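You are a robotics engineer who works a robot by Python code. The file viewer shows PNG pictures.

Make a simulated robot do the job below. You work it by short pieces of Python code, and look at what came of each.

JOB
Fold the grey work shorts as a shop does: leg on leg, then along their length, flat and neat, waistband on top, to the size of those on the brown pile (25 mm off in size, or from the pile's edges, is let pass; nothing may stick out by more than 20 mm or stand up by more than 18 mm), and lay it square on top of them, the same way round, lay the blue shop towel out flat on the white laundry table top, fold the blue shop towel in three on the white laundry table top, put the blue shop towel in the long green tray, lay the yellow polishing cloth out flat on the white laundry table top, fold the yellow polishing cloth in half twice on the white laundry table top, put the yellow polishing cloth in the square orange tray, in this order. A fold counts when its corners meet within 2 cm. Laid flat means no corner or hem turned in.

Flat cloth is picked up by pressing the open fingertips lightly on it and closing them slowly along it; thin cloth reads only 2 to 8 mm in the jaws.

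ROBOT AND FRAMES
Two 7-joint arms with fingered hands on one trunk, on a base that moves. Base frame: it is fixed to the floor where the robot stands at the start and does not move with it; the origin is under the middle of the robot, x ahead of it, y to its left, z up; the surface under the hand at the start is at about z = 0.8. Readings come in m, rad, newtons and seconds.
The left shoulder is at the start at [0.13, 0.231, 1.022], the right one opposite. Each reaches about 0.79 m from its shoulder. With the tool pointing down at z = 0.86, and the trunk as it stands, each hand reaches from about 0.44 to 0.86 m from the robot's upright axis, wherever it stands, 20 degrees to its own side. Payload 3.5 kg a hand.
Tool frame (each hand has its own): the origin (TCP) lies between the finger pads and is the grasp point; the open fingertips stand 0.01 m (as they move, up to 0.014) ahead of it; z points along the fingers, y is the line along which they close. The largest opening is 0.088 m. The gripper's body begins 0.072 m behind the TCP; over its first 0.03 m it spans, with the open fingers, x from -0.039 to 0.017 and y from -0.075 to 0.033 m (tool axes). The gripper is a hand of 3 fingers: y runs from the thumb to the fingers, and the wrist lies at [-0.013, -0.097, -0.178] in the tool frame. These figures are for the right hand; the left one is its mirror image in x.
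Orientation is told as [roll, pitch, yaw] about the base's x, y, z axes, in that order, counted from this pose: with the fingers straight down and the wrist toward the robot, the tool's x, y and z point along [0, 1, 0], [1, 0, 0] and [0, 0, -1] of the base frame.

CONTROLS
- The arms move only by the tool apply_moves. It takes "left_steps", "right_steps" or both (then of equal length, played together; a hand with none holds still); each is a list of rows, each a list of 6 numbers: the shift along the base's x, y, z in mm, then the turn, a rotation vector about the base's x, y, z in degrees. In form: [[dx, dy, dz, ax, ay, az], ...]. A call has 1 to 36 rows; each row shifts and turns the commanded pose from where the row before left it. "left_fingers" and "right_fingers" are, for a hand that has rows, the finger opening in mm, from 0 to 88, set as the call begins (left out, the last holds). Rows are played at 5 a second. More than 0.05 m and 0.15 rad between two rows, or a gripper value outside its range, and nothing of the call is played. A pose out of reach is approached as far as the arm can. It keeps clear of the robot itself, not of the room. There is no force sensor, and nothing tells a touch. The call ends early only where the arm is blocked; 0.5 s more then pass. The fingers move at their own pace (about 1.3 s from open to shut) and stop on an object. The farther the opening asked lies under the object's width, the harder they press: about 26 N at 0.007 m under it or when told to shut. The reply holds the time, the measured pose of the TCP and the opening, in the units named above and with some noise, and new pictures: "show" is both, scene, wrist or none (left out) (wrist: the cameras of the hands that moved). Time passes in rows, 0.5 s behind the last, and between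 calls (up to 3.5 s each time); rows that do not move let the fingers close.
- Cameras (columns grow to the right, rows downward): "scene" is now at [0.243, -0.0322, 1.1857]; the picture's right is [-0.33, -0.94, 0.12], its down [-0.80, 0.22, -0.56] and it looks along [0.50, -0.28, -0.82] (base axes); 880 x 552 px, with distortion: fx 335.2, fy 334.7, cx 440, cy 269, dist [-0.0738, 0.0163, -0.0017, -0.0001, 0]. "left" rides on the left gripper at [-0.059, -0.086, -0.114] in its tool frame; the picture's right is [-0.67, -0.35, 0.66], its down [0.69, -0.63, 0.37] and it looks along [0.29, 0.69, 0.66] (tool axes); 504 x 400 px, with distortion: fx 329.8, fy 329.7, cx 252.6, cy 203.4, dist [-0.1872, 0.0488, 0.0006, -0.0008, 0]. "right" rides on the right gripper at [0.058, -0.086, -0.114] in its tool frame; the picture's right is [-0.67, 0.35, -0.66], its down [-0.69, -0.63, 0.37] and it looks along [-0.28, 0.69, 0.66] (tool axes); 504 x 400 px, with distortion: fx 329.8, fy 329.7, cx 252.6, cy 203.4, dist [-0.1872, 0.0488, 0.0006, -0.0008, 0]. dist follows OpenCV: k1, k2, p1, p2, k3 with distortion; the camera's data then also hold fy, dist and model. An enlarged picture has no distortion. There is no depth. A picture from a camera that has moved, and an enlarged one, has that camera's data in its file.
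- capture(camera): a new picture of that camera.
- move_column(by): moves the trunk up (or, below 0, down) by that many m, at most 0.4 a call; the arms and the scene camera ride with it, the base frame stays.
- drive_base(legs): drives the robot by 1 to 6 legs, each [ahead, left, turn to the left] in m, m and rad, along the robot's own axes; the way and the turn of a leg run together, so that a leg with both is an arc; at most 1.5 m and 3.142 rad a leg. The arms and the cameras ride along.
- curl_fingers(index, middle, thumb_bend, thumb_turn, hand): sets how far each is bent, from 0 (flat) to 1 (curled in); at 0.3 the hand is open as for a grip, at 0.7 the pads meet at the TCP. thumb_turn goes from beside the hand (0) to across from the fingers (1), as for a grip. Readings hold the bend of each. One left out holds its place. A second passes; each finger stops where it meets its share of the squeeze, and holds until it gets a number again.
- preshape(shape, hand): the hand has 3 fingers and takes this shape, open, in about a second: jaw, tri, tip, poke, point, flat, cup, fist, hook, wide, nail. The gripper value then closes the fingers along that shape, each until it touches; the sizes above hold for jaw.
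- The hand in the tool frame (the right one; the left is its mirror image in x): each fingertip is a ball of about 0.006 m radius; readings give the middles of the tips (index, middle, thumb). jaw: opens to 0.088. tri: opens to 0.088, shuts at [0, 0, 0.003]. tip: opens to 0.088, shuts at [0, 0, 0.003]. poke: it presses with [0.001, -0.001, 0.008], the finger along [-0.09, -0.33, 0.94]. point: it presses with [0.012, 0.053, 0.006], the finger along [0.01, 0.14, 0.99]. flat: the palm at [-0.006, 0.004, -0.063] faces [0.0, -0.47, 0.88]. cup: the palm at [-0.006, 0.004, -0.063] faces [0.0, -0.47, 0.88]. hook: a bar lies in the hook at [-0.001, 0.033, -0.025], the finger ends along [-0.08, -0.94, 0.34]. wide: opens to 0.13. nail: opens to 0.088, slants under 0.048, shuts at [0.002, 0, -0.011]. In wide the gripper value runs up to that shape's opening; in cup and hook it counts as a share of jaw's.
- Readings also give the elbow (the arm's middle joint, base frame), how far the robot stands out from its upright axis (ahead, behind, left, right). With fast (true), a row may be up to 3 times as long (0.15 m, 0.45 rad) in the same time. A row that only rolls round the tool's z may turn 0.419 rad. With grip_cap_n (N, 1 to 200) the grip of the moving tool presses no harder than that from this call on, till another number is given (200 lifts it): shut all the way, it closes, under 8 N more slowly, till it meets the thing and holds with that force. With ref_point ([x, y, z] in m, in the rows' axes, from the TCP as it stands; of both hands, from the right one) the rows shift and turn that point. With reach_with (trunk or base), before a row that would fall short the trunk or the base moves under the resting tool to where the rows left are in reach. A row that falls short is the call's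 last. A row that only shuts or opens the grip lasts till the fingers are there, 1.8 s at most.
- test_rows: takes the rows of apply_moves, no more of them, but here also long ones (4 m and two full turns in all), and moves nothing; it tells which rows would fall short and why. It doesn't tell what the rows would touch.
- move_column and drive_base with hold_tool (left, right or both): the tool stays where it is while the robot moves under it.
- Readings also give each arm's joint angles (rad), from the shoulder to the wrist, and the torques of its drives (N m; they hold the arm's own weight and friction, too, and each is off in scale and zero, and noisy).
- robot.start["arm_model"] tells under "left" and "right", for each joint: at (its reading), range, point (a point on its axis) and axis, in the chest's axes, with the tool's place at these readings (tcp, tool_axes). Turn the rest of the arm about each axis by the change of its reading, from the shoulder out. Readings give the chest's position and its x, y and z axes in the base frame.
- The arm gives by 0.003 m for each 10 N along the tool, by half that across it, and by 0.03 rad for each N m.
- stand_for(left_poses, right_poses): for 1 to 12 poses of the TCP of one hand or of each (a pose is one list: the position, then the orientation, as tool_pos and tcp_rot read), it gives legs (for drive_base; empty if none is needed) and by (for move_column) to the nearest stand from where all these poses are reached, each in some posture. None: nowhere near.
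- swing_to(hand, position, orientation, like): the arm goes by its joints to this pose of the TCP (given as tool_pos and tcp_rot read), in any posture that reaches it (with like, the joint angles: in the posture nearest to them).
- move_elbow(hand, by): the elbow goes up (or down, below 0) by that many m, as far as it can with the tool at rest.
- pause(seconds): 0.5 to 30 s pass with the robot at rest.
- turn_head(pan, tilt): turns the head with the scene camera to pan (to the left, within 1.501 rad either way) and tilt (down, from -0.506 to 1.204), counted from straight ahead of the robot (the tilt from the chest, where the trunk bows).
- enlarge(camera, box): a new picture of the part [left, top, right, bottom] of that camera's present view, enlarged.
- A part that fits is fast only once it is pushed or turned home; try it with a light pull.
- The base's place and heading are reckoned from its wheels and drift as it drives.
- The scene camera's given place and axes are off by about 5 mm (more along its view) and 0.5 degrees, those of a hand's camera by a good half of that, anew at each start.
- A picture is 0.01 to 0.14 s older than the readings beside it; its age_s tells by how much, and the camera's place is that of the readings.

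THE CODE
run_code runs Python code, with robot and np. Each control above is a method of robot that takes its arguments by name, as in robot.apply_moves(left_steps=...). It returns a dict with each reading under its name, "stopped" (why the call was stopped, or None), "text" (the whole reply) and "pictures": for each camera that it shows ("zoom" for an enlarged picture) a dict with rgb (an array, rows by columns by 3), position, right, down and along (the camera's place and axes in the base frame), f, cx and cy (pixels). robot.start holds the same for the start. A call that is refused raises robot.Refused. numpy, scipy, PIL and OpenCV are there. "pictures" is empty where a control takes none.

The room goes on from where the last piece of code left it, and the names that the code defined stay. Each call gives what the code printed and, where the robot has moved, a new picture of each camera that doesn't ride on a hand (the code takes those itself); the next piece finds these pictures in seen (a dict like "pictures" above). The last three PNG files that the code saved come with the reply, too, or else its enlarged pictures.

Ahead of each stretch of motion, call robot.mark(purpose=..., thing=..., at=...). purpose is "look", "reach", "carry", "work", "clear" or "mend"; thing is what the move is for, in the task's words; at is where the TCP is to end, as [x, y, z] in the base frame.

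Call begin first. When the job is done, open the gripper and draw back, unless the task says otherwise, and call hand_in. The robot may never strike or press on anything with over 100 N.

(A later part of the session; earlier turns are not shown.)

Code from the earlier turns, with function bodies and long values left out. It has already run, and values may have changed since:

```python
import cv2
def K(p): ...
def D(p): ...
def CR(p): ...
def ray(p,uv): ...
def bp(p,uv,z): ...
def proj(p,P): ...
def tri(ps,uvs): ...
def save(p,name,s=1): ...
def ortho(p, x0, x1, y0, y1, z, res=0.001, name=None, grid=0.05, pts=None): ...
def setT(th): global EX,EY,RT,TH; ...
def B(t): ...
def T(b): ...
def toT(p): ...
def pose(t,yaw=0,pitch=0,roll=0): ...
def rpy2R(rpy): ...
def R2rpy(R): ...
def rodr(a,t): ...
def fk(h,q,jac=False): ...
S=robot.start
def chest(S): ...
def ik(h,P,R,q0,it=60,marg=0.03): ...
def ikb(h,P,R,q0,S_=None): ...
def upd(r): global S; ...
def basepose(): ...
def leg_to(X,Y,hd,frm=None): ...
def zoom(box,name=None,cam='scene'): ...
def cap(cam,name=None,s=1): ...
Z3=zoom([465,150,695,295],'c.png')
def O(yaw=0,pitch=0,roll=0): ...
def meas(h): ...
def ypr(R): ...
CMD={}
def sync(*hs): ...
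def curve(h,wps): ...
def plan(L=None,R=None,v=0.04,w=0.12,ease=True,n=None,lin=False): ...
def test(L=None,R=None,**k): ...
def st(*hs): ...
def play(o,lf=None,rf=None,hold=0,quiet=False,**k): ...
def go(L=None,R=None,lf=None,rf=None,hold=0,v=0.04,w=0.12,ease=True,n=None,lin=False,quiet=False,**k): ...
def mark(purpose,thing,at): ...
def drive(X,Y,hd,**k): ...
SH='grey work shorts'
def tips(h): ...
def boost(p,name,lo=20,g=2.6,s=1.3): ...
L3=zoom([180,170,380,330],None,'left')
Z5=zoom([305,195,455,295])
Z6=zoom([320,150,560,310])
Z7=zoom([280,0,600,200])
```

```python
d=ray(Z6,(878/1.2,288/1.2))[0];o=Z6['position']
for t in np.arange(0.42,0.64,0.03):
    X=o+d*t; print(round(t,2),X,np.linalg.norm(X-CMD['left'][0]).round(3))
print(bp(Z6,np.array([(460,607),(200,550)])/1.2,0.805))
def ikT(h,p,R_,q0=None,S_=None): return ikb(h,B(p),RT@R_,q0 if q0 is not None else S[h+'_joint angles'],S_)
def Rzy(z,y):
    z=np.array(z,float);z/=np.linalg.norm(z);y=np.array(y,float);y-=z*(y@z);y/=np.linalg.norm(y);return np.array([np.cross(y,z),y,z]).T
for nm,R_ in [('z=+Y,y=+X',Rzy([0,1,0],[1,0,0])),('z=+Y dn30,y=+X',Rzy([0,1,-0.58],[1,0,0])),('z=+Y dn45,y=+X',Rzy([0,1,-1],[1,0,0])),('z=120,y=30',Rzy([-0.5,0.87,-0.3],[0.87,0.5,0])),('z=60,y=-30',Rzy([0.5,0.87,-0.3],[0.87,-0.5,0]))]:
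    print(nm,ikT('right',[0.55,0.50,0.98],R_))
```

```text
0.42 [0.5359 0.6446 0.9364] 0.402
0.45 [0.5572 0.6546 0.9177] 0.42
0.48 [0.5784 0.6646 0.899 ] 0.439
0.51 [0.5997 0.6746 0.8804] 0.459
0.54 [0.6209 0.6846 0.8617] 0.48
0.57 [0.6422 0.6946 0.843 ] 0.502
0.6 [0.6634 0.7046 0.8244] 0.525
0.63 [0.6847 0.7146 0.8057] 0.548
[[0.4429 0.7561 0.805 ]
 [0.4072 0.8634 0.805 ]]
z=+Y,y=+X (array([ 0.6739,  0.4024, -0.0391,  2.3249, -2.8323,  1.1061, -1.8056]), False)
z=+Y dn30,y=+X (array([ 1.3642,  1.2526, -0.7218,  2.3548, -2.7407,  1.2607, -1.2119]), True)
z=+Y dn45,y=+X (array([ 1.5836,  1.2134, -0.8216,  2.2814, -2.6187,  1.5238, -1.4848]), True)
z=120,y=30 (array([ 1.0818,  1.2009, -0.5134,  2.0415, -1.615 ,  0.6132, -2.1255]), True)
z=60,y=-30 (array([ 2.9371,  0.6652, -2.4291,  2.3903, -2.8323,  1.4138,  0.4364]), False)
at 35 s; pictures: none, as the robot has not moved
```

```python
mark('carry',SH,[0.50,0.64,1.47])
Lw=[([0.50,0.74,1.42],O(25,-60)),([0.50,0.64,1.47],O(15,-65))]
Rw=[([0.56,0.31,1.11],O(55,-12)),([0.58,0.34,1.08],O(90,-40))]
test(L=Lw,R=Rw)
```

```text
13 rows: right hand would fall short: row 4, 5, 6, 7, 8, 9, 10, 11, 12, 13 (row 4: joint 1, 7 at its end (1 is at the shoulder); short by 0.004 m and 0.105 rad; another posture of the arm reaches the last pose; with reach_with the robot looks for a place from which the rows are in reach)
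left fingertips at the last pose, as now bent (base frame): [[0.801, -0.139, 1.474], [0.81, -0.128, 1.468], [0.8, -0.133, 1.464]]
right fingertips at the last pose, as now bent (base frame): [[0.606, -0.323, 1.111], [0.614, -0.334, 1.111], [0.542, -0.364, 1.049]]
at 35 s; pictures: scene
```

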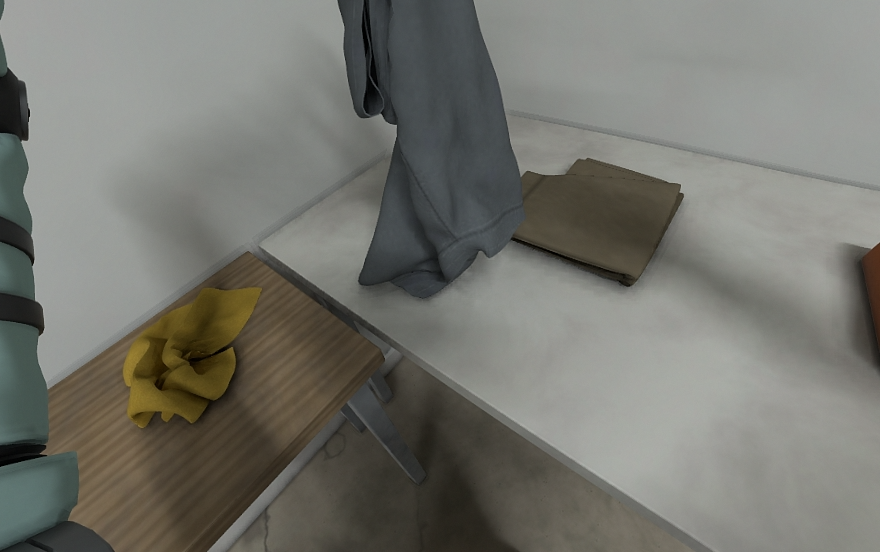

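```python
Rw=[([0.57,0.31,1.08],O(12,0,25)),([0.60,0.35,1.04],O(10,0,60))]
r=test(L=Lw,R=Rw)
if 'every row' in r['text']:
    go(L=Lw,R=Rw,v=0.025,rf=60)
    r=upd(robot.turn_head(pan=0.05,tilt=0.2))
    R1=cap('right','c.png',1.5)
```

```text
10 rows: every row is in reach
left fingertips at the last pose, as now bent (base frame): [[0.801, -0.139, 1.474], [0.81, -0.128, 1.468], [0.8, -0.133, 1.464]]
right fingertips at the last pose, as now bent (base frame): [[0.627, -0.394, 1.045], [0.623, -0.399, 1.032], [0.563, -0.319, 1.041]]
left at [0.4999 0.64   1.4716] ypr [ 14.7 -64.9   0.4] err [-0.1  0.   1.6] w 0.0001 q [ 2.61  0.86 -0.85  1.33  1.19 -1.68  1.32]
right at [0.599  0.3496 1.0409] ypr [10.   0.1 59.8] err [-1.  -0.4  0.9] w 0.0607 q [ 1.46  1.95 -0.91  2.12 -1.15  0.51 -2.22]
at 40 s; pictures: scene, c.png
```

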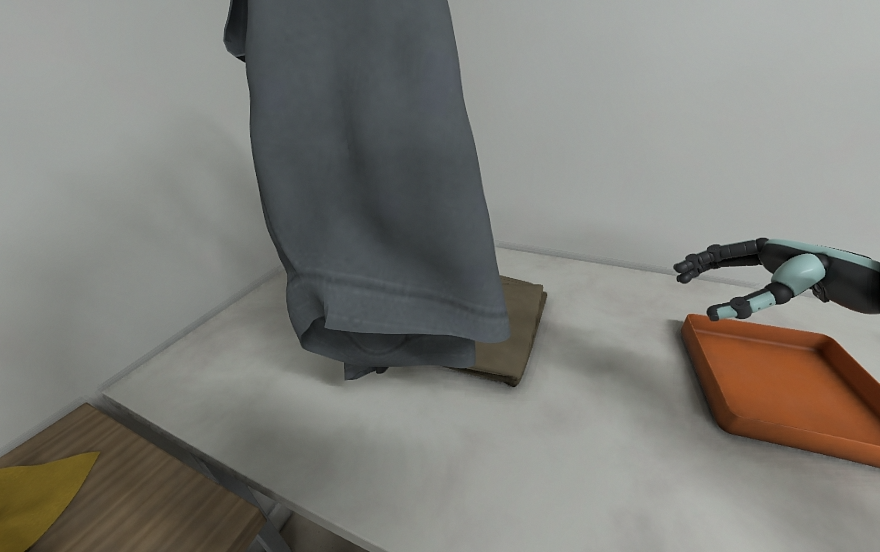

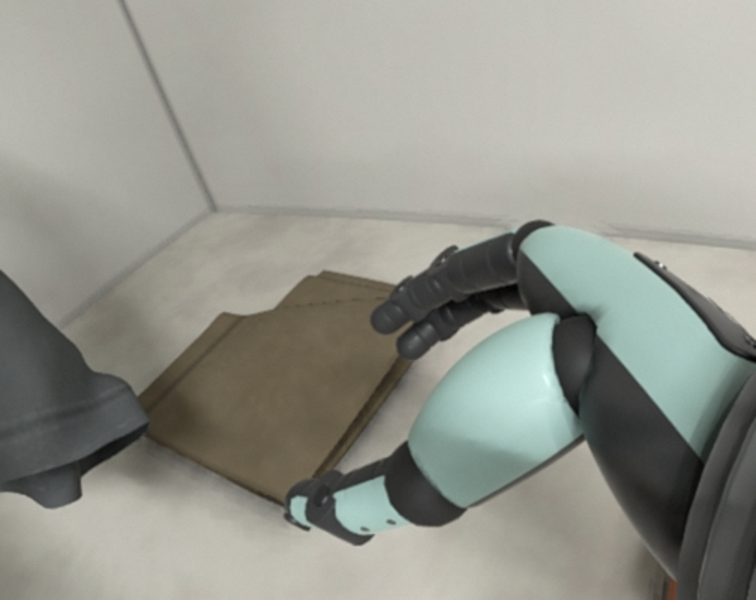

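```python
Z8=zoom([270,220,560,400]); boost(Z8,'a.png',15,1.8,1.2)
R1=cap('right'); boost(R1,'b.png',10,1.5,2)
P4=cap('scene','c.png')
```

```text
at 45 s; pictures: a.png, b.png, c.png
```

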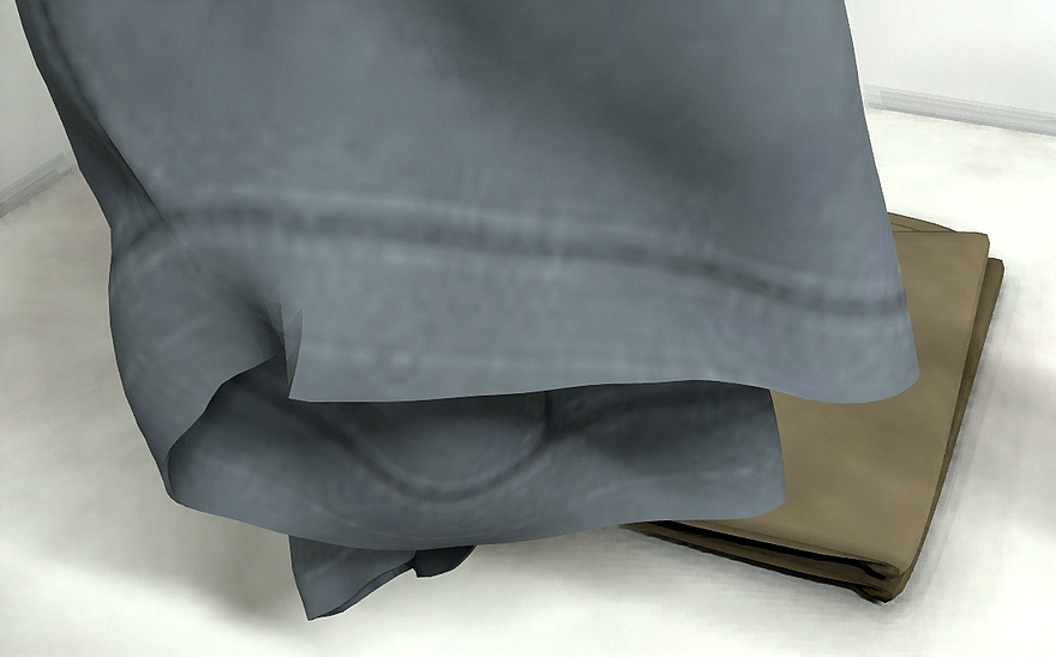

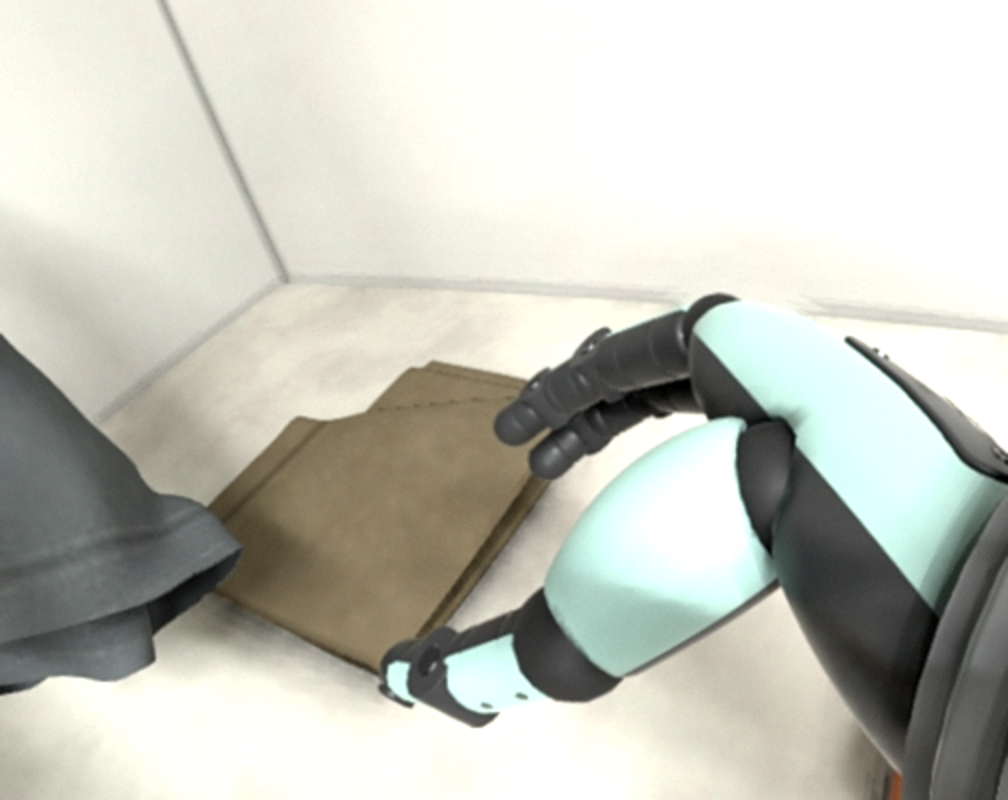

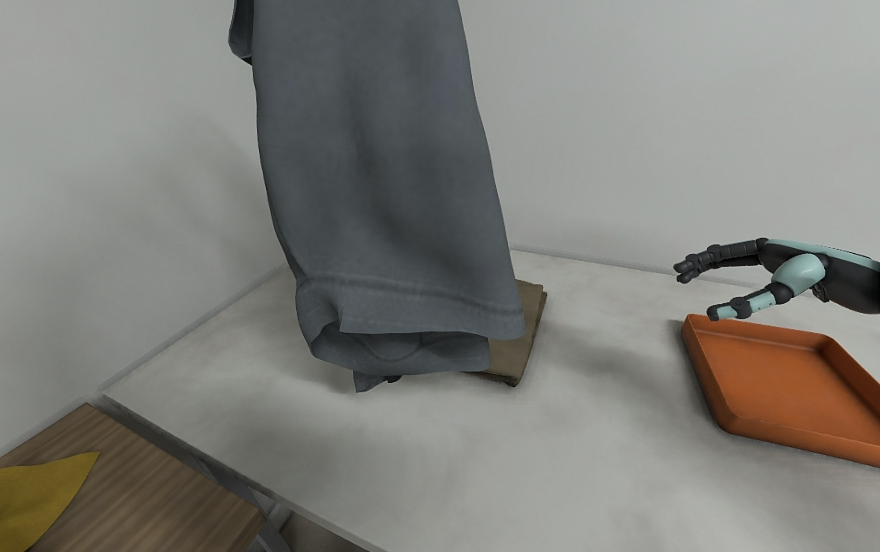

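```python
def edge_right(p,row=320):
    g=p['rgb'][row,380:600].astype(int); m=(g[:,2]>=g[:,0]+2)&(g.sum(1)<330); return 380+np.where(m)[0].max()
upd(robot.pause(seconds=6))
for i in range(6):
    r=robot.capture(camera='scene'); print(r.get('t'),edge_right(r['pictures']['scene']))
Z8=zoom([400,250,560,390]); boost(Z8,'a.png',15,1.8,1)
R1=zoom([0,210,200,370],None,'right'); boost(R1,'b.png',10,1.8,1.6)
```

```text
None 521
None 522
None 523
None 524
None 525
None 525
at 56 s; pictures: scene, a.png, b.png
```

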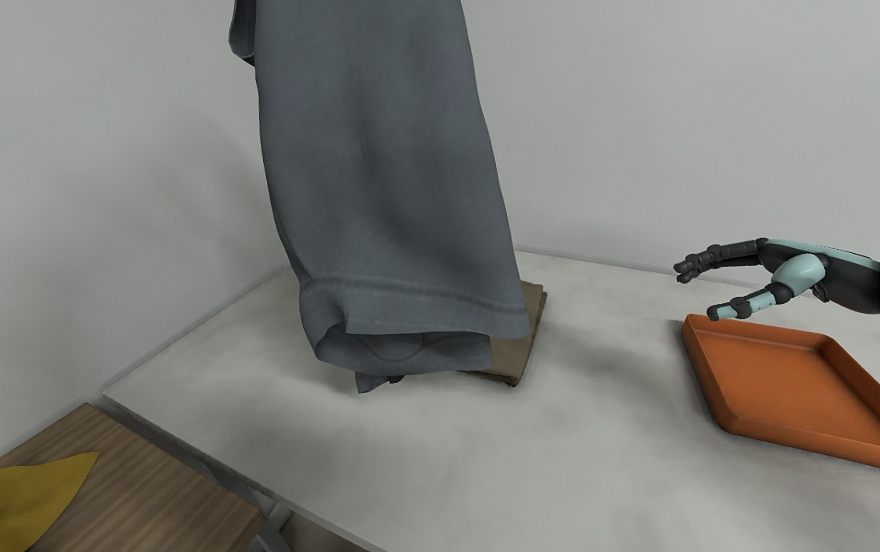

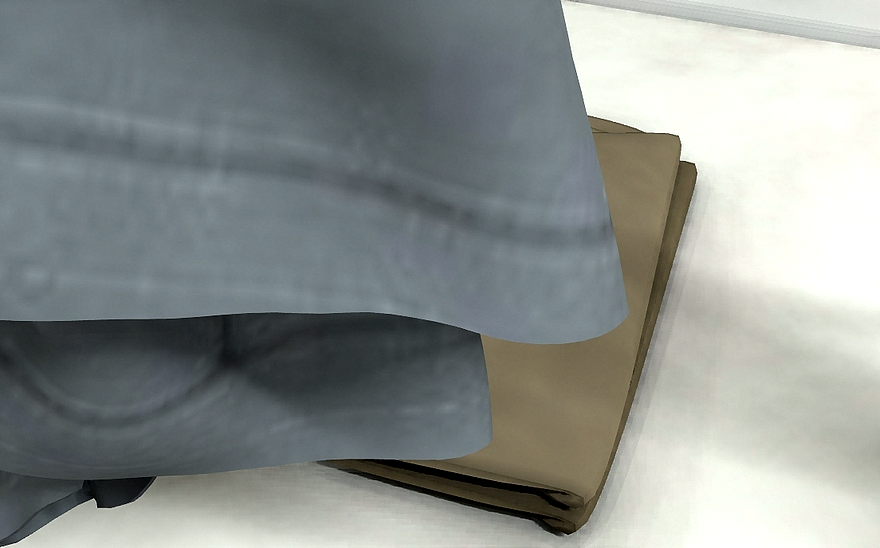

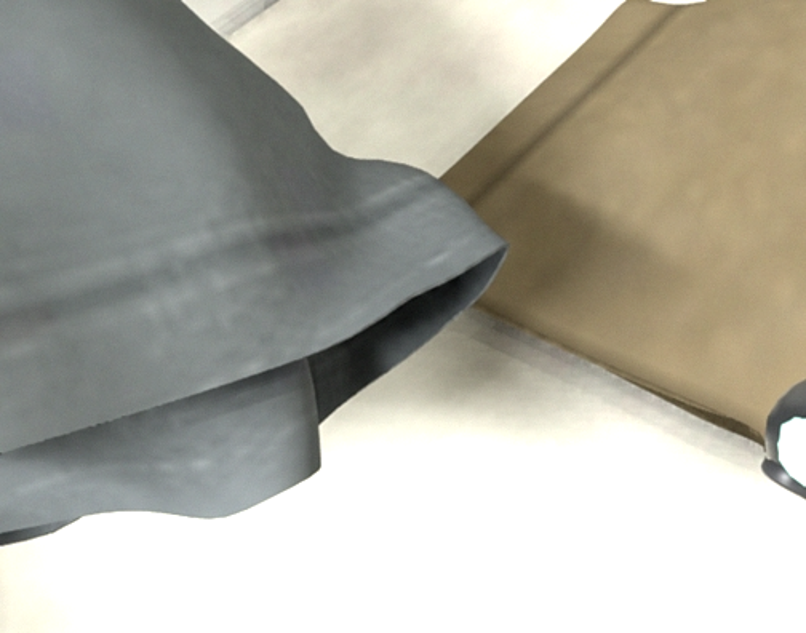

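```python
print('A',tri([Z8,R1],[(628,315),(508/1.6,243/1.6)]))
print('B',tri([Z8,R1],[(492,443),(320/1.6,468/1.6)]))
def epi(pa,uv,pb,ts,s=1):
    d=ray(pa,uv)[0]
    for t in ts:
        X=pa['position']+d*t; print(X.round(3),(proj(pb,X)*s).round(0))
epi(R1,(508/1.6,243/1.6),Z8,np.arange(0.22,0.42,0.02))
print()
epi(Z8,(628,315),R1,np.arange(0.28,0.46,0.02),1.6)
print()
epi(Z8,(540,344),R1,np.arange(0.28,0.46,0.02),1.6)
print()
epi(Z8,(370,313),R1,np.arange(0.28,0.46,0.02),1.6)
```

```text
A (array([0.5903, 0.5061, 0.957 ]), [23.974152571785307, 18.04072049794953])
B (array([0.5343, 0.5326, 0.936 ]), [0.5415072531896137, 0.397680085714953])
[0.574 0.436 1.017] [911. 213.]
[0.578 0.452 1.006] [838. 227.]
[0.583 0.467 0.994] [772. 239.]
[0.587 0.483 0.982] [711. 251.]
[0.592 0.499 0.97 ] [654. 262.]
[0.596 0.514 0.958] [601. 271.]
[0.6   0.53  0.947] [552. 281.]
[0.605 0.545 0.935] [506. 289.]
[0.609 0.561 0.923] [463. 297.]
[0.614 0.576 0.911] [423. 305.]

[0.478 0.497 1.043] [-346.  531.]
[0.493 0.498 1.03 ] [-150.  479.]
[0.508 0.499 1.017] [ 10. 436.]
[0.523 0.499 1.004] [143. 400.]
[0.539 0.5   0.991] [256. 370.]
[0.554 0.501 0.979] [353. 344.]
[0.569 0.502 0.966] [437. 322.]
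[0.585 0.503 0.953] [510. 302.]
[0.6   0.504 0.94 ] [575. 285.]

[0.47  0.513 1.036] [-383.  555.]
[0.485 0.515 1.023] [-196.  505.]
[0.5   0.517 1.009] [-42. 463.]
[0.514 0.519 0.996] [ 87. 428.]
[0.529 0.521 0.983] [196. 399.]
[0.544 0.523 0.969] [290. 373.]
[0.559 0.525 0.956] [371. 351.]
[0.573 0.527 0.943] [443. 332.]
[0.588 0.53  0.929] [506. 315.]

[0.464 0.548 1.038] [-478.  492.]
[0.478 0.553 1.025] [-302.  447.]
[0.493 0.558 1.012] [-156.  410.]
[0.507 0.562 0.999] [-34. 379.]
[0.521 0.567 0.986] [ 69. 353.]
[0.536 0.571 0.973] [159. 330.]
[0.55  0.576 0.959] [237. 310.]
[0.564 0.581 0.946] [305. 293.]
[0.579 0.585 0.933] [366. 277.]
at 56 s; pictures: none, as the robot has not moved
```

```python
def enh(p,name,s=1.3,sig=25,g=5):
    a=cv2.cvtColor(p['rgb'],cv2.COLOR_RGB2GRAY).astype(np.float32)+3
    a=np.log(cv2.GaussianBlur(a,(0,0),1.0)); b=a-cv2.GaussianBlur(a,(0,0),sig)
    save(np.clip(128+b*g*128,0,255).astype(np.uint8),name,s)
Z8=zoom([280,150,560,400]); enh(Z8,'a.png',1.5,12,8)
R1=zoom([0,170,200,370],None,'right'); enh(R1,'b.png',1.8,12,8)
L3=cap('left'); boost(L3,'c.png',5,1.8,2)
```

```text
at 57 s; pictures: a.png, b.png, c.png
```

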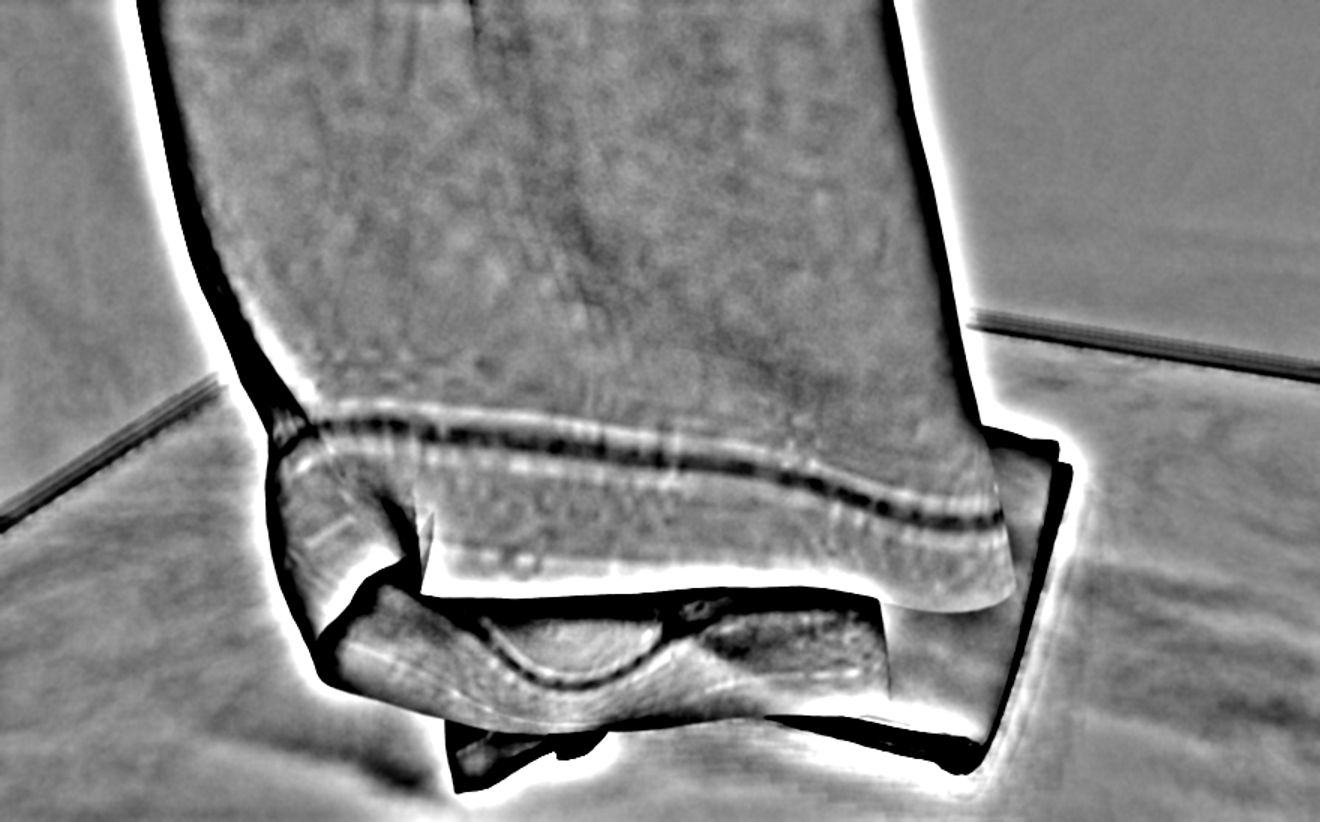

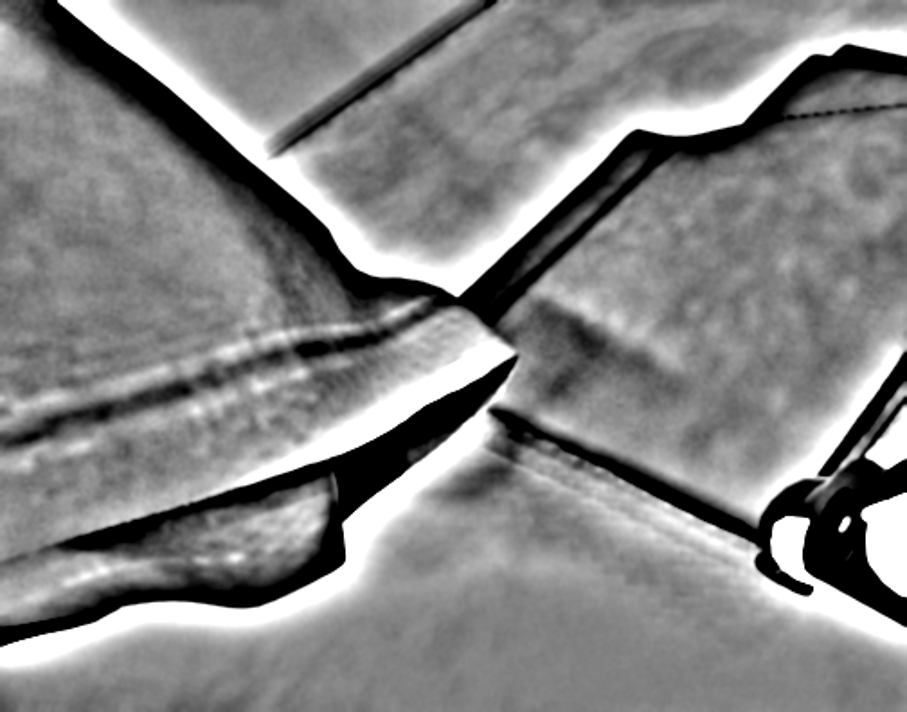

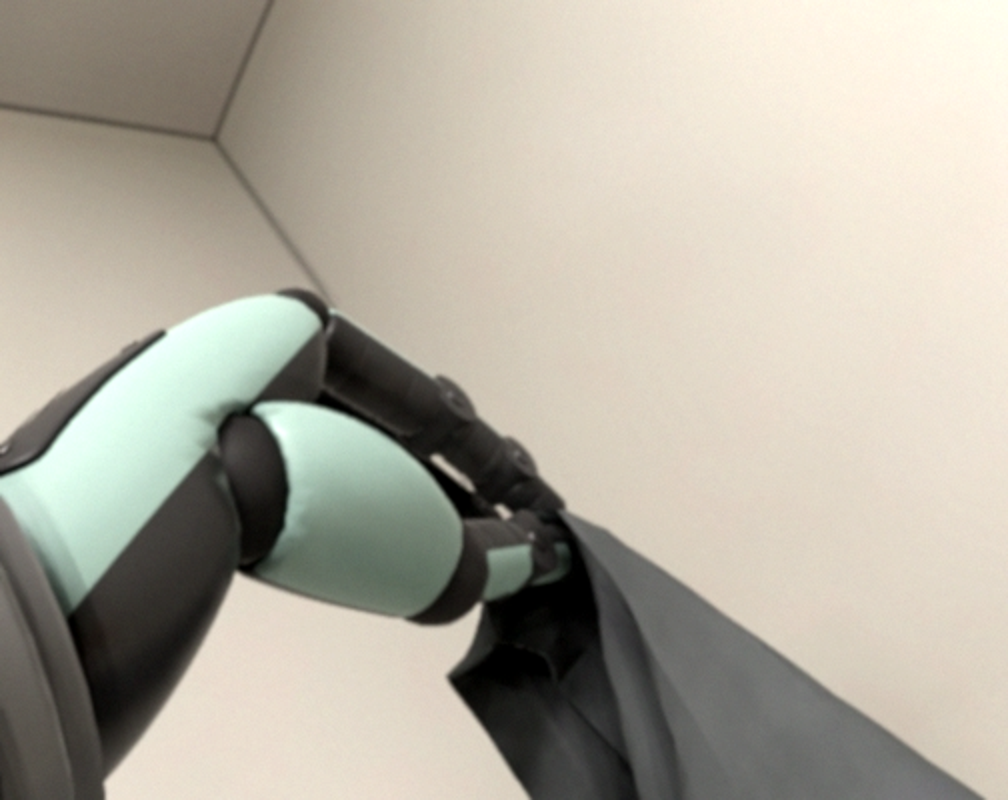

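```python
print('band on pile',bp(Z3,[(232,92),(300,110),(130,197),(205,213)],0.822))
Z8=zoom([280,200,560,400]); R1=zoom([0,200,200,360],None,'right')
print(Z8['position'],R1['position'],Z8['f'],R1['f'],Z8['age_s'],R1['age_s'])
boost(Z8,'a.png',15,1.8,1);boost(R1,'b.png',10,1.8,1.6)
```

```text
band on pile [[0.8081 0.7782 0.822 ]
 [0.8084 0.7373 0.822 ]
 [0.6945 0.7755 0.822 ]
 [0.701  0.7357 0.822 ]]
[0.2633 0.4835 1.2225] [0.5255 0.2654 1.147 ] 894.3 685.4 0.034 0.043
at 57 s; pictures: a.png, b.png
```

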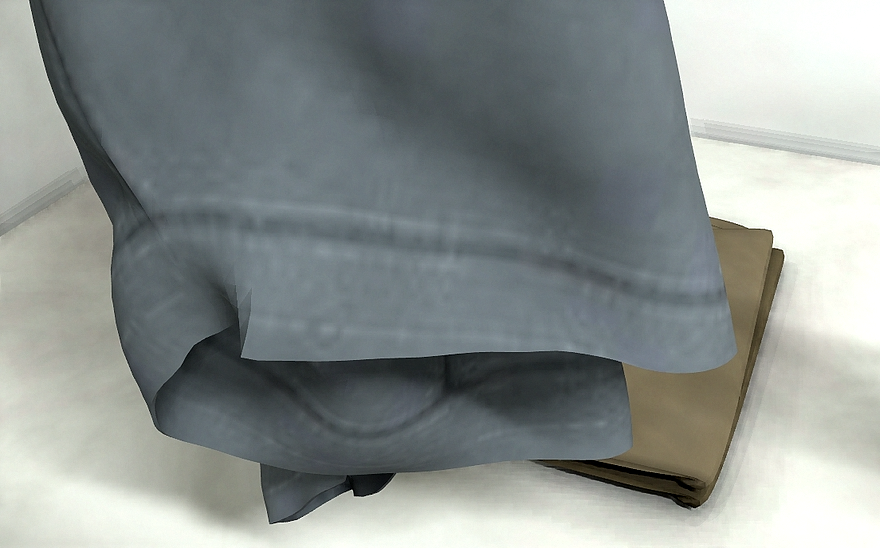

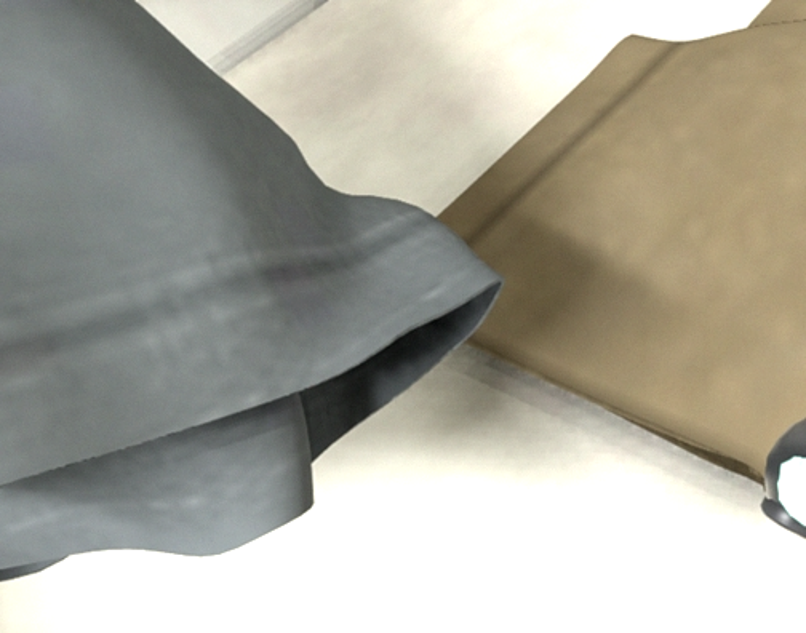

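```python
R1a=R1; Z8a=Z8
Rw=[([0.655,0.42,1.0],O(42,0,65))]
r=test(R=Rw)
if 'every row' in r['text']:
    mark('reach',SH,[0.59,0.52,0.97])
    go(R=Rw,v=0.025,w=0.1)
    R2=cap('right'); Z8=zoom([280,200,560,400]); boost(R2,'a.png',10,1.6,2); boost(Z8,'b.png',15,1.8,1)
```

```text
6 rows: right hand would fall short: row 6 (row 6: joint 7 at its end (1 is at the shoulder); short by 0.007 m and 0.052 rad; another posture of the arm reaches the last pose; with reach_with the robot looks for a place from which the rows are in reach)
right fingertips at the last pose, as now bent (base frame): [[0.717, -0.38, 1.004], [0.715, -0.386, 0.992], [0.647, -0.359, 1.001]]
at 57 s; pictures: scene
```

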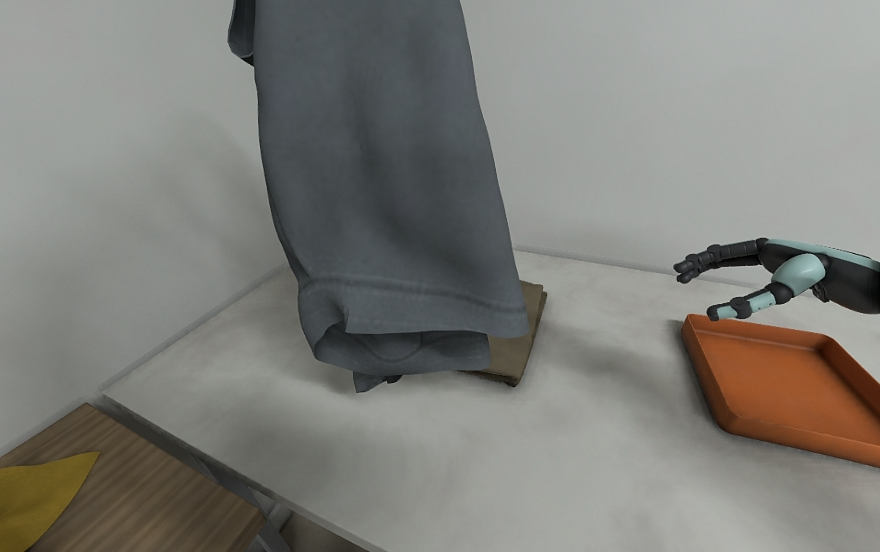

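```python
for Rw in ([([0.645,0.41,0.99],O(36,0,72))],[([0.64,0.41,0.99],O(30,0,70))]):
    r=test(R=Rw)
    if 'every row' in r['text']: break
if 'every row' in r['text']:
    mark('reach',SH,[0.59,0.52,0.97])
    go(R=Rw,v=0.025,w=0.1)
    R2=cap('right'); Z8=zoom([280,200,560,400]); boost(R2,'a.png',10,1.6,2); boost(Z8,'b.png',15,1.8,1)
```

```text
6 rows: every row is in reach
right fingertips at the last pose, as now bent (base frame): [[0.702, -0.38, 0.995], [0.7, -0.385, 0.982], [0.635, -0.352, 0.991]]
right at [0.645  0.4071 0.9899] ypr [35.7  0.2 71.8] err [-0.  -2.9 -0.1] w 0.0607 q [ 1.12  1.28 -0.46  1.58 -1.04  1.04 -3.  ]
at 59 s; pictures: scene, a.png, b.png
```

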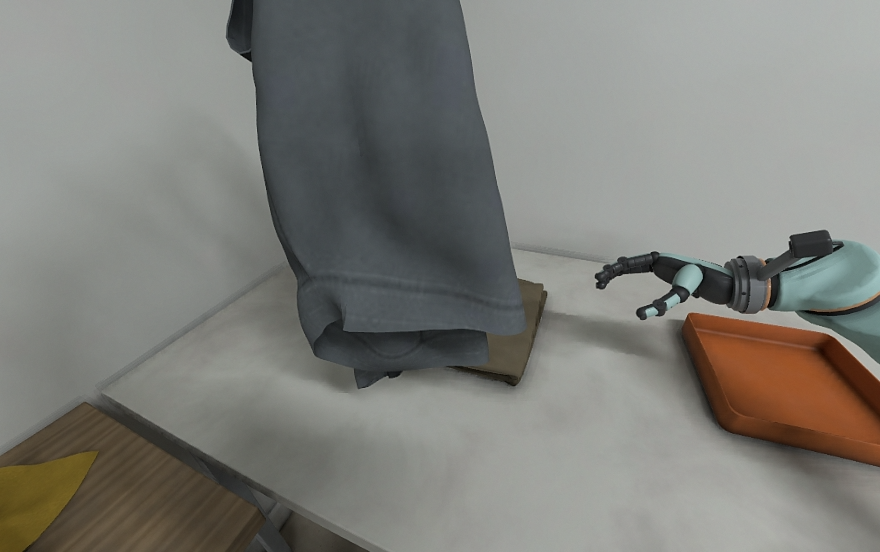

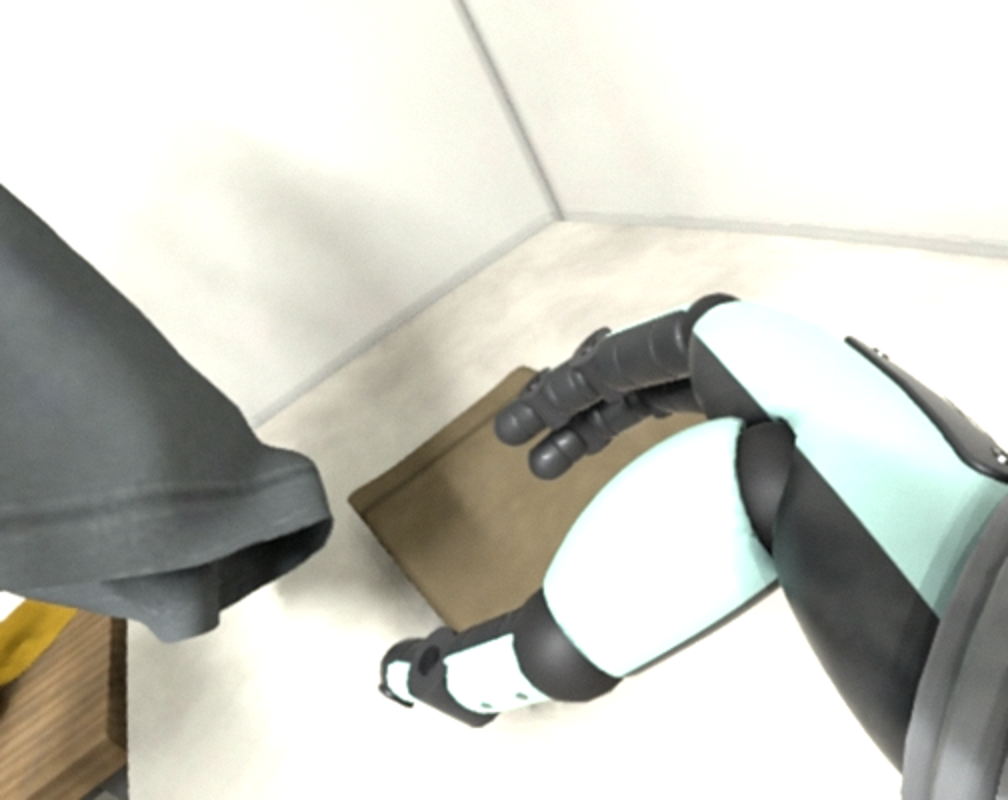

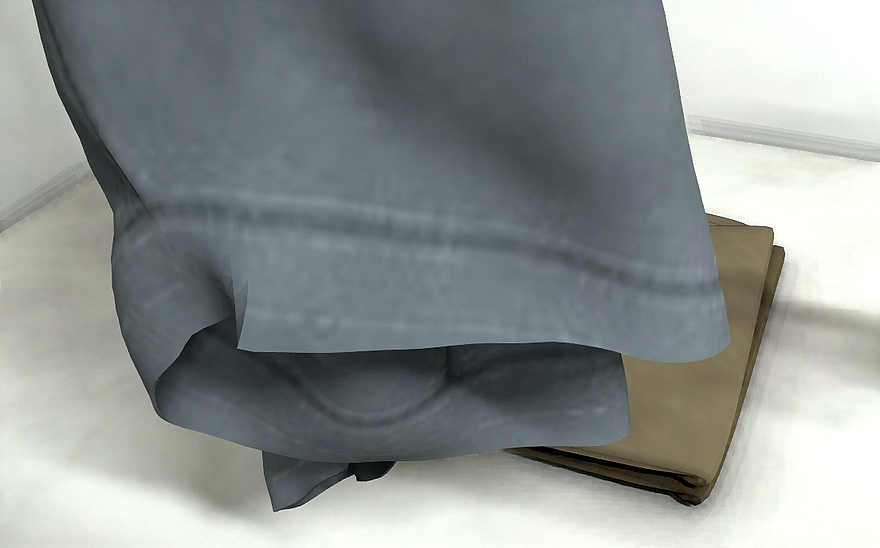

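```python
print('A',tri([R1a,R2],[(500/1.6,283/1.6),(332/2,520/2)]))
print('Aline',tri([R1a,R2],[(430/1.6,213/1.6),(312/2,466/2)]))
print('B',tri([R1a,R2,Z8],[(313/1.6,503/1.6),(217/2,624/2),(629,432)]))
print('B2',tri([R1a,R2],[(210/1.6,556/1.6),(167/2,642/2)]))
for uv in [(728,345),(660,362),(540,342),(400,352),(238,350)]:
    print(uv);epi(Z8,uv,R2,np.arange(0.24,0.42,0.03),2)
R3=zoom([0,190,200,350],None,'right'); boost(R3,'a.png',10,1.8,1.8)
```

```text
A (array([0.6066, 0.5547, 0.9314]), [4.879709918201286, 2.5758343368373575])
Aline (array([0.6133, 0.5903, 0.9432]), [4.595740527471887, 2.3468131109006896])
B (array([0.5387, 0.5403, 0.9338]), [12.019103419239366, 4.523929445691662, 2.3522334029910175])
B2 (array([0.5144, 0.5567, 0.9328]), [4.420443929121781, 1.961151006216188])
(728, 345)
[0.449 0.498 1.068] [-422.  638.]
[0.472 0.499 1.049] [-203.  607.]
[0.495 0.501 1.03 ] [-76. 595.]
[0.518 0.503 1.011] [ 27. 588.]
[0.541 0.505 0.992] [120. 582.]
[0.564 0.506 0.973] [208. 575.]
(660, 362)
[0.442 0.513 1.063] [-354.  626.]
[0.465 0.517 1.043] [-175.  602.]
[0.487 0.521 1.023] [-62. 592.]
[0.509 0.524 1.003] [ 31. 586.]
[0.532 0.528 0.984] [117. 580.]
[0.554 0.532 0.964] [196. 574.]
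(540, 342)
[0.436 0.544 1.065] [-289.  576.]
[0.458 0.552 1.045] [-151.  559.]
[0.479 0.559 1.026] [-55. 550.]
[0.501 0.567 1.006] [ 26. 543.]
[0.523 0.574 0.987] [ 99. 536.]
[0.544 0.582 0.967] [167. 530.]
(400, 352)
[0.42  0.578 1.064] [-267.  559.]
[0.44  0.589 1.045] [-149.  545.]
[0.459 0.601 1.025] [-64. 536.]
[0.479 0.613 1.005] [  6. 530.]
[0.498 0.624 0.986] [ 69. 524.]
[0.518 0.636 0.966] [126. 518.]
(238, 350)
[0.4   0.613 1.07 ] [-277.  540.]
[0.417 0.629 1.052] [-168.  526.]
[0.434 0.645 1.033] [-92. 518.]
[0.451 0.661 1.014] [-29. 511.]
[0.468 0.677 0.995] [ 25. 505.]
[0.485 0.693 0.976] [ 74. 500.]
at 61 s; pictures: a.png
```

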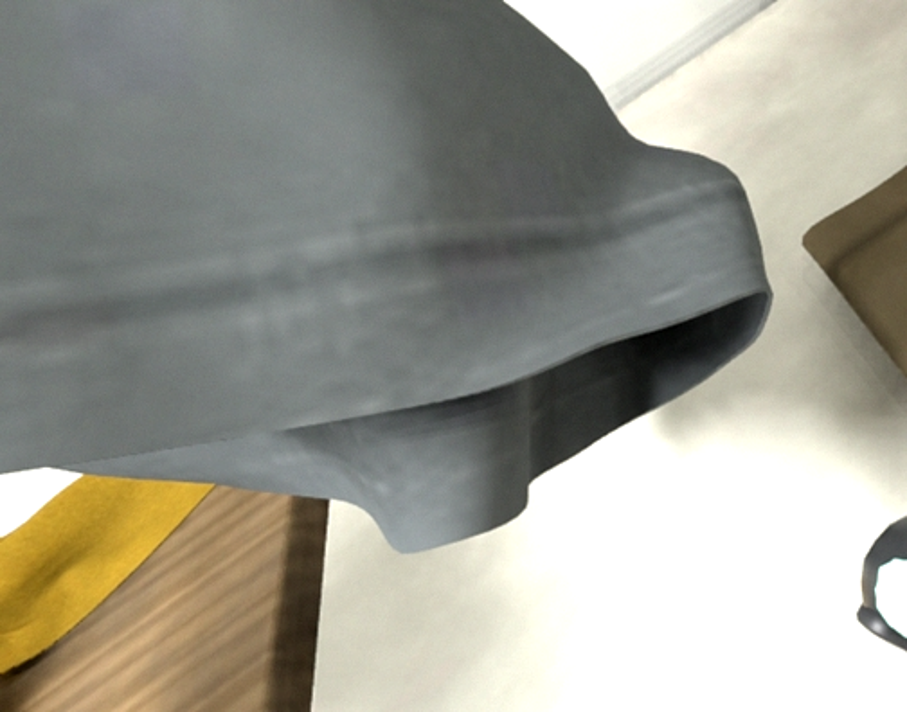

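```python
Rw=[([0.57,0.43,1.015],O(12,0,70)),([0.535,0.475,1.03],O(-5,0,68))]
r=test(R=Rw+[[0.535,0.535,1.012]])
if 'every row' in r['text']:
    mark('reach',SH,[0.533,0.535,1.014])
    go(R=Rw,v=0.025,w=0.11,rf=88)
    R4=cap('right'); Z9=zoom([400,200,680,400]); boost(R4,'a.png',10,1.6,2); boost(Z9,'b.png',15,1.8,1)
```

```text
9 rows: right hand would fall short: row 8, 9 (row 8: joint 5 at its end (1 is at the shoulder); short by 0.005 m and 0.0 rad; another posture of the arm reaches the last pose; with reach_with the robot looks for a place from which the rows are in reach)
right fingertips at the last pose, as now bent (base frame): [[0.744, -0.244, 1.016], [0.738, -0.246, 1.004], [0.711, -0.178, 1.013]]
at 61 s; pictures: scene
```

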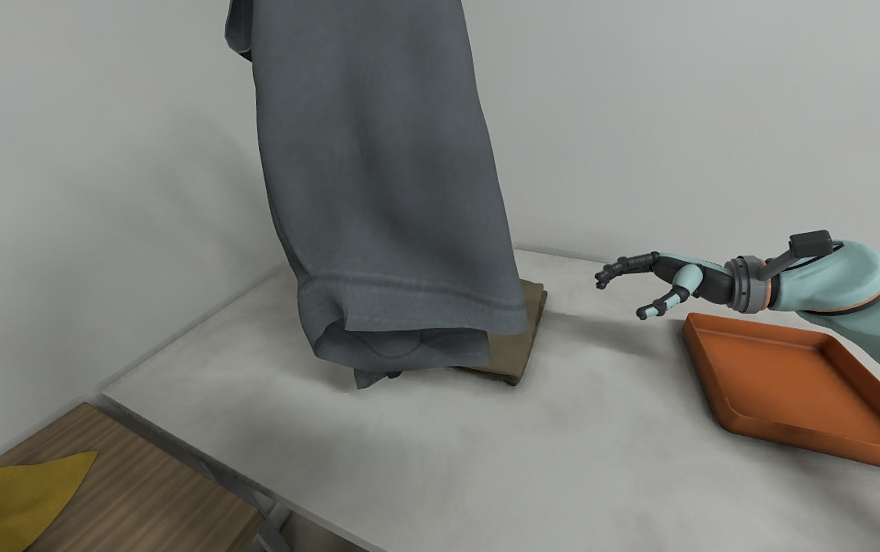

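```python
for yw,ro in ((3,68),(8,65),(12,65)):
    Rw=[([0.58,0.43,1.015],O(18,0,70)),([0.543,0.475,1.03],O(yw,0,ro))]
    r=test(R=Rw+[[0.535,0.535,1.012]])
    if 'every row' in r['text']:break
if 'every row' in r['text']:
    mark('reach',SH,[0.533,0.535,1.014])
    go(R=Rw,v=0.025,w=0.11,rf=88)
    R4=cap('right'); Z9=zoom([400,200,680,400]); boost(R4,'a.png',10,1.6,2); boost(Z9,'b.png',15,1.8,1)
```

```text
8 rows: every row is in reach
right fingertips at the last pose, as now bent (base frame): [[0.748, -0.241, 1.016], [0.743, -0.244, 1.004], [0.707, -0.18, 1.013]]
right at [0.5426 0.4726 1.0311] ypr [ 3.   0.1 67.8] err [-0.4 -2.4  1.1] w 0.0832 q [ 1.41  1.49 -0.69  2.4  -2.52  0.95 -1.02]
at 63 s; pictures: scene, a.png, b.png
```

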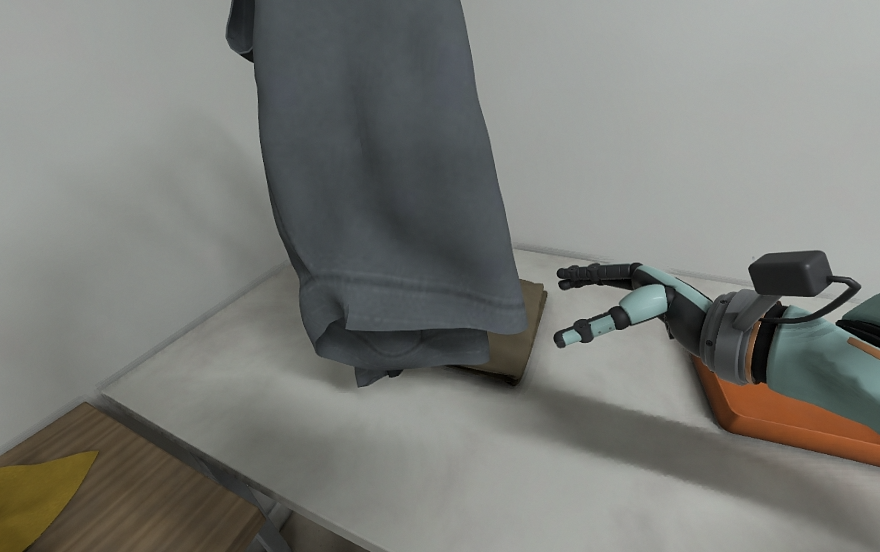

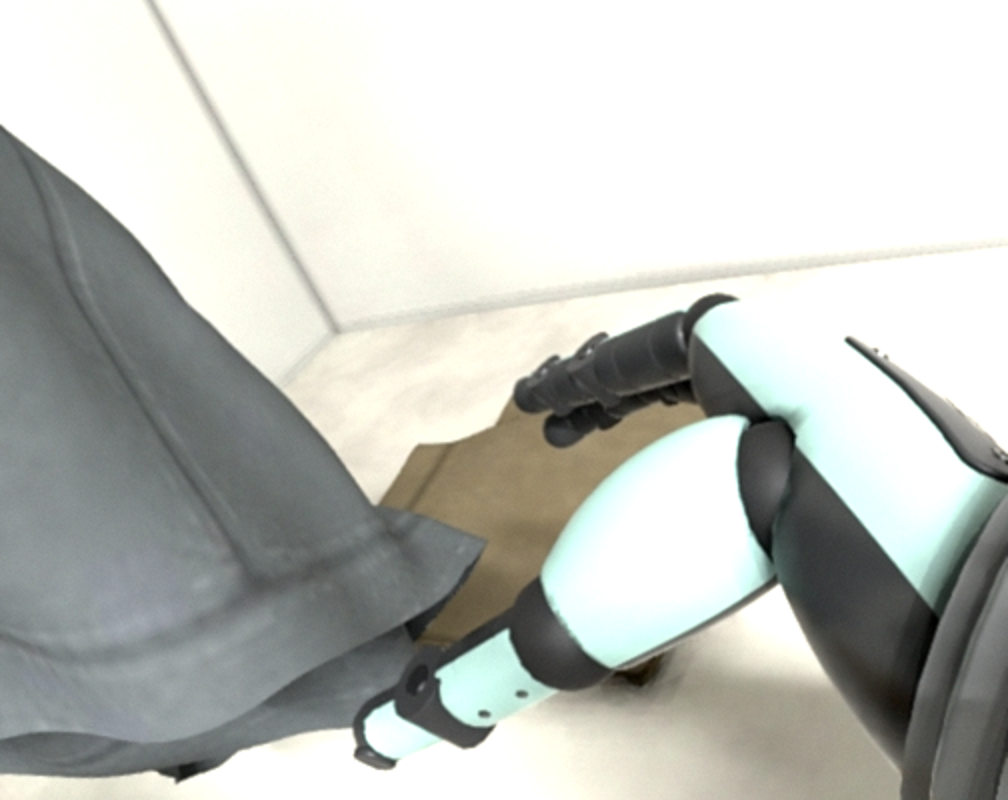

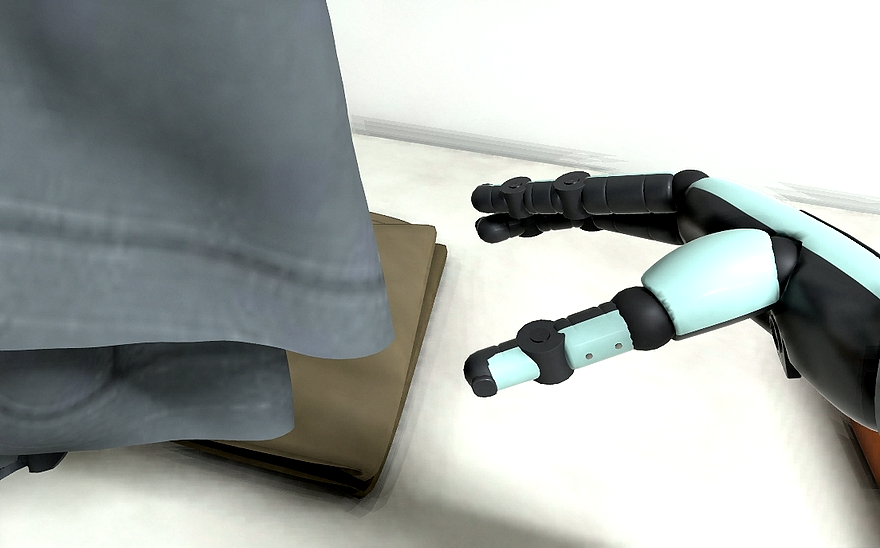

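```python
d=ray(R4,(250/2,582/2))[0]
for t in np.arange(0.13,0.24,0.01):
    X=R4['position']+d*t; print(X.round(3),proj(Z9,X).round(0),(proj(R3,X)*1.8).round(0),(proj(R1a,X)*1.6).round(0))
print('A',tri([R1a,R2,R4],[(500/1.6,283/1.6),(332/2,520/2),(486/2,541/2)]))
print('bulge edge',tri([Z9,R4],[(335,359),(140/2,742/2)]))
print(proj(Z9,tips('right')))
```

```text
[0.499 0.49  1.059] [443. 271.] [-421.  376.] [-266.  400.]
[0.502 0.498 1.054] [415. 274.] [-321.  357.] [-223.  386.]
[0.505 0.506 1.048] [389. 276.] [-233.  341.] [-184.  373.]
[0.508 0.514 1.043] [365. 279.] [-154.  326.] [-149.  362.]
[0.511 0.522 1.038] [342. 281.] [-84. 313.] [-117.  352.]
[0.514 0.53  1.033] [320. 283.] [-20. 302.] [-88. 343.]
[0.517 0.538 1.028] [298. 285.] [ 37. 291.] [-62. 334.]
[0.52  0.546 1.022] [278. 287.] [ 89. 281.] [-38. 327.]
[0.522 0.554 1.017] [259. 289.] [137. 273.] [-16. 320.]
[0.525 0.562 1.012] [241. 291.] [181. 264.] [  4. 313.]
[0.528 0.57  1.007] [224. 293.] [221. 257.] [ 23. 307.]
A (array([0.6068, 0.548 , 0.9366]), [8.523247937668017, 1.751950552985771, 2.807065241943805])
bulge edge (array([0.4675, 0.5146, 1.0407]), [0.910650184293804, 0.6660087597063693])
[[491.4145 195.4452]
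 [494.7048 226.0224]
 [489.1073 366.4712]]
at 63 s; pictures: none, as the robot has not moved
```

```python
for a in ((0,28,62),(5,25,60),(8,20,55),(10,15,55)):
    Rw=[([0.52,0.475,1.056],O(*a)),[0.507,0.528,1.035]]
    r=test(R=Rw)
    if 'every row' in r['text']:break
if 'every row' in r['text']:
    go(R=Rw,v=0.015,w=0.11)
    R4=cap('right'); Z9=zoom([400,200,680,400]); boost(R4,'a.png',10,1.6,2); boost(Z9,'b.png',15,1.8,1)
```

```text
7 rows: every row is in reach
right fingertips at the last pose, as now bent (base frame): [[0.73, -0.229, 1.016], [0.722, -0.227, 1.004], [0.684, -0.152, 1.059]]
right at [0.505  0.5268 1.0375] ypr [ 0.  28.  62.1] err [-2.  -1.2  2.5] w 0.0832 q [ 1.74  1.24 -0.81  2.22 -2.15  1.34 -1.04]
at 66 s; pictures: scene, a.png, b.png
```

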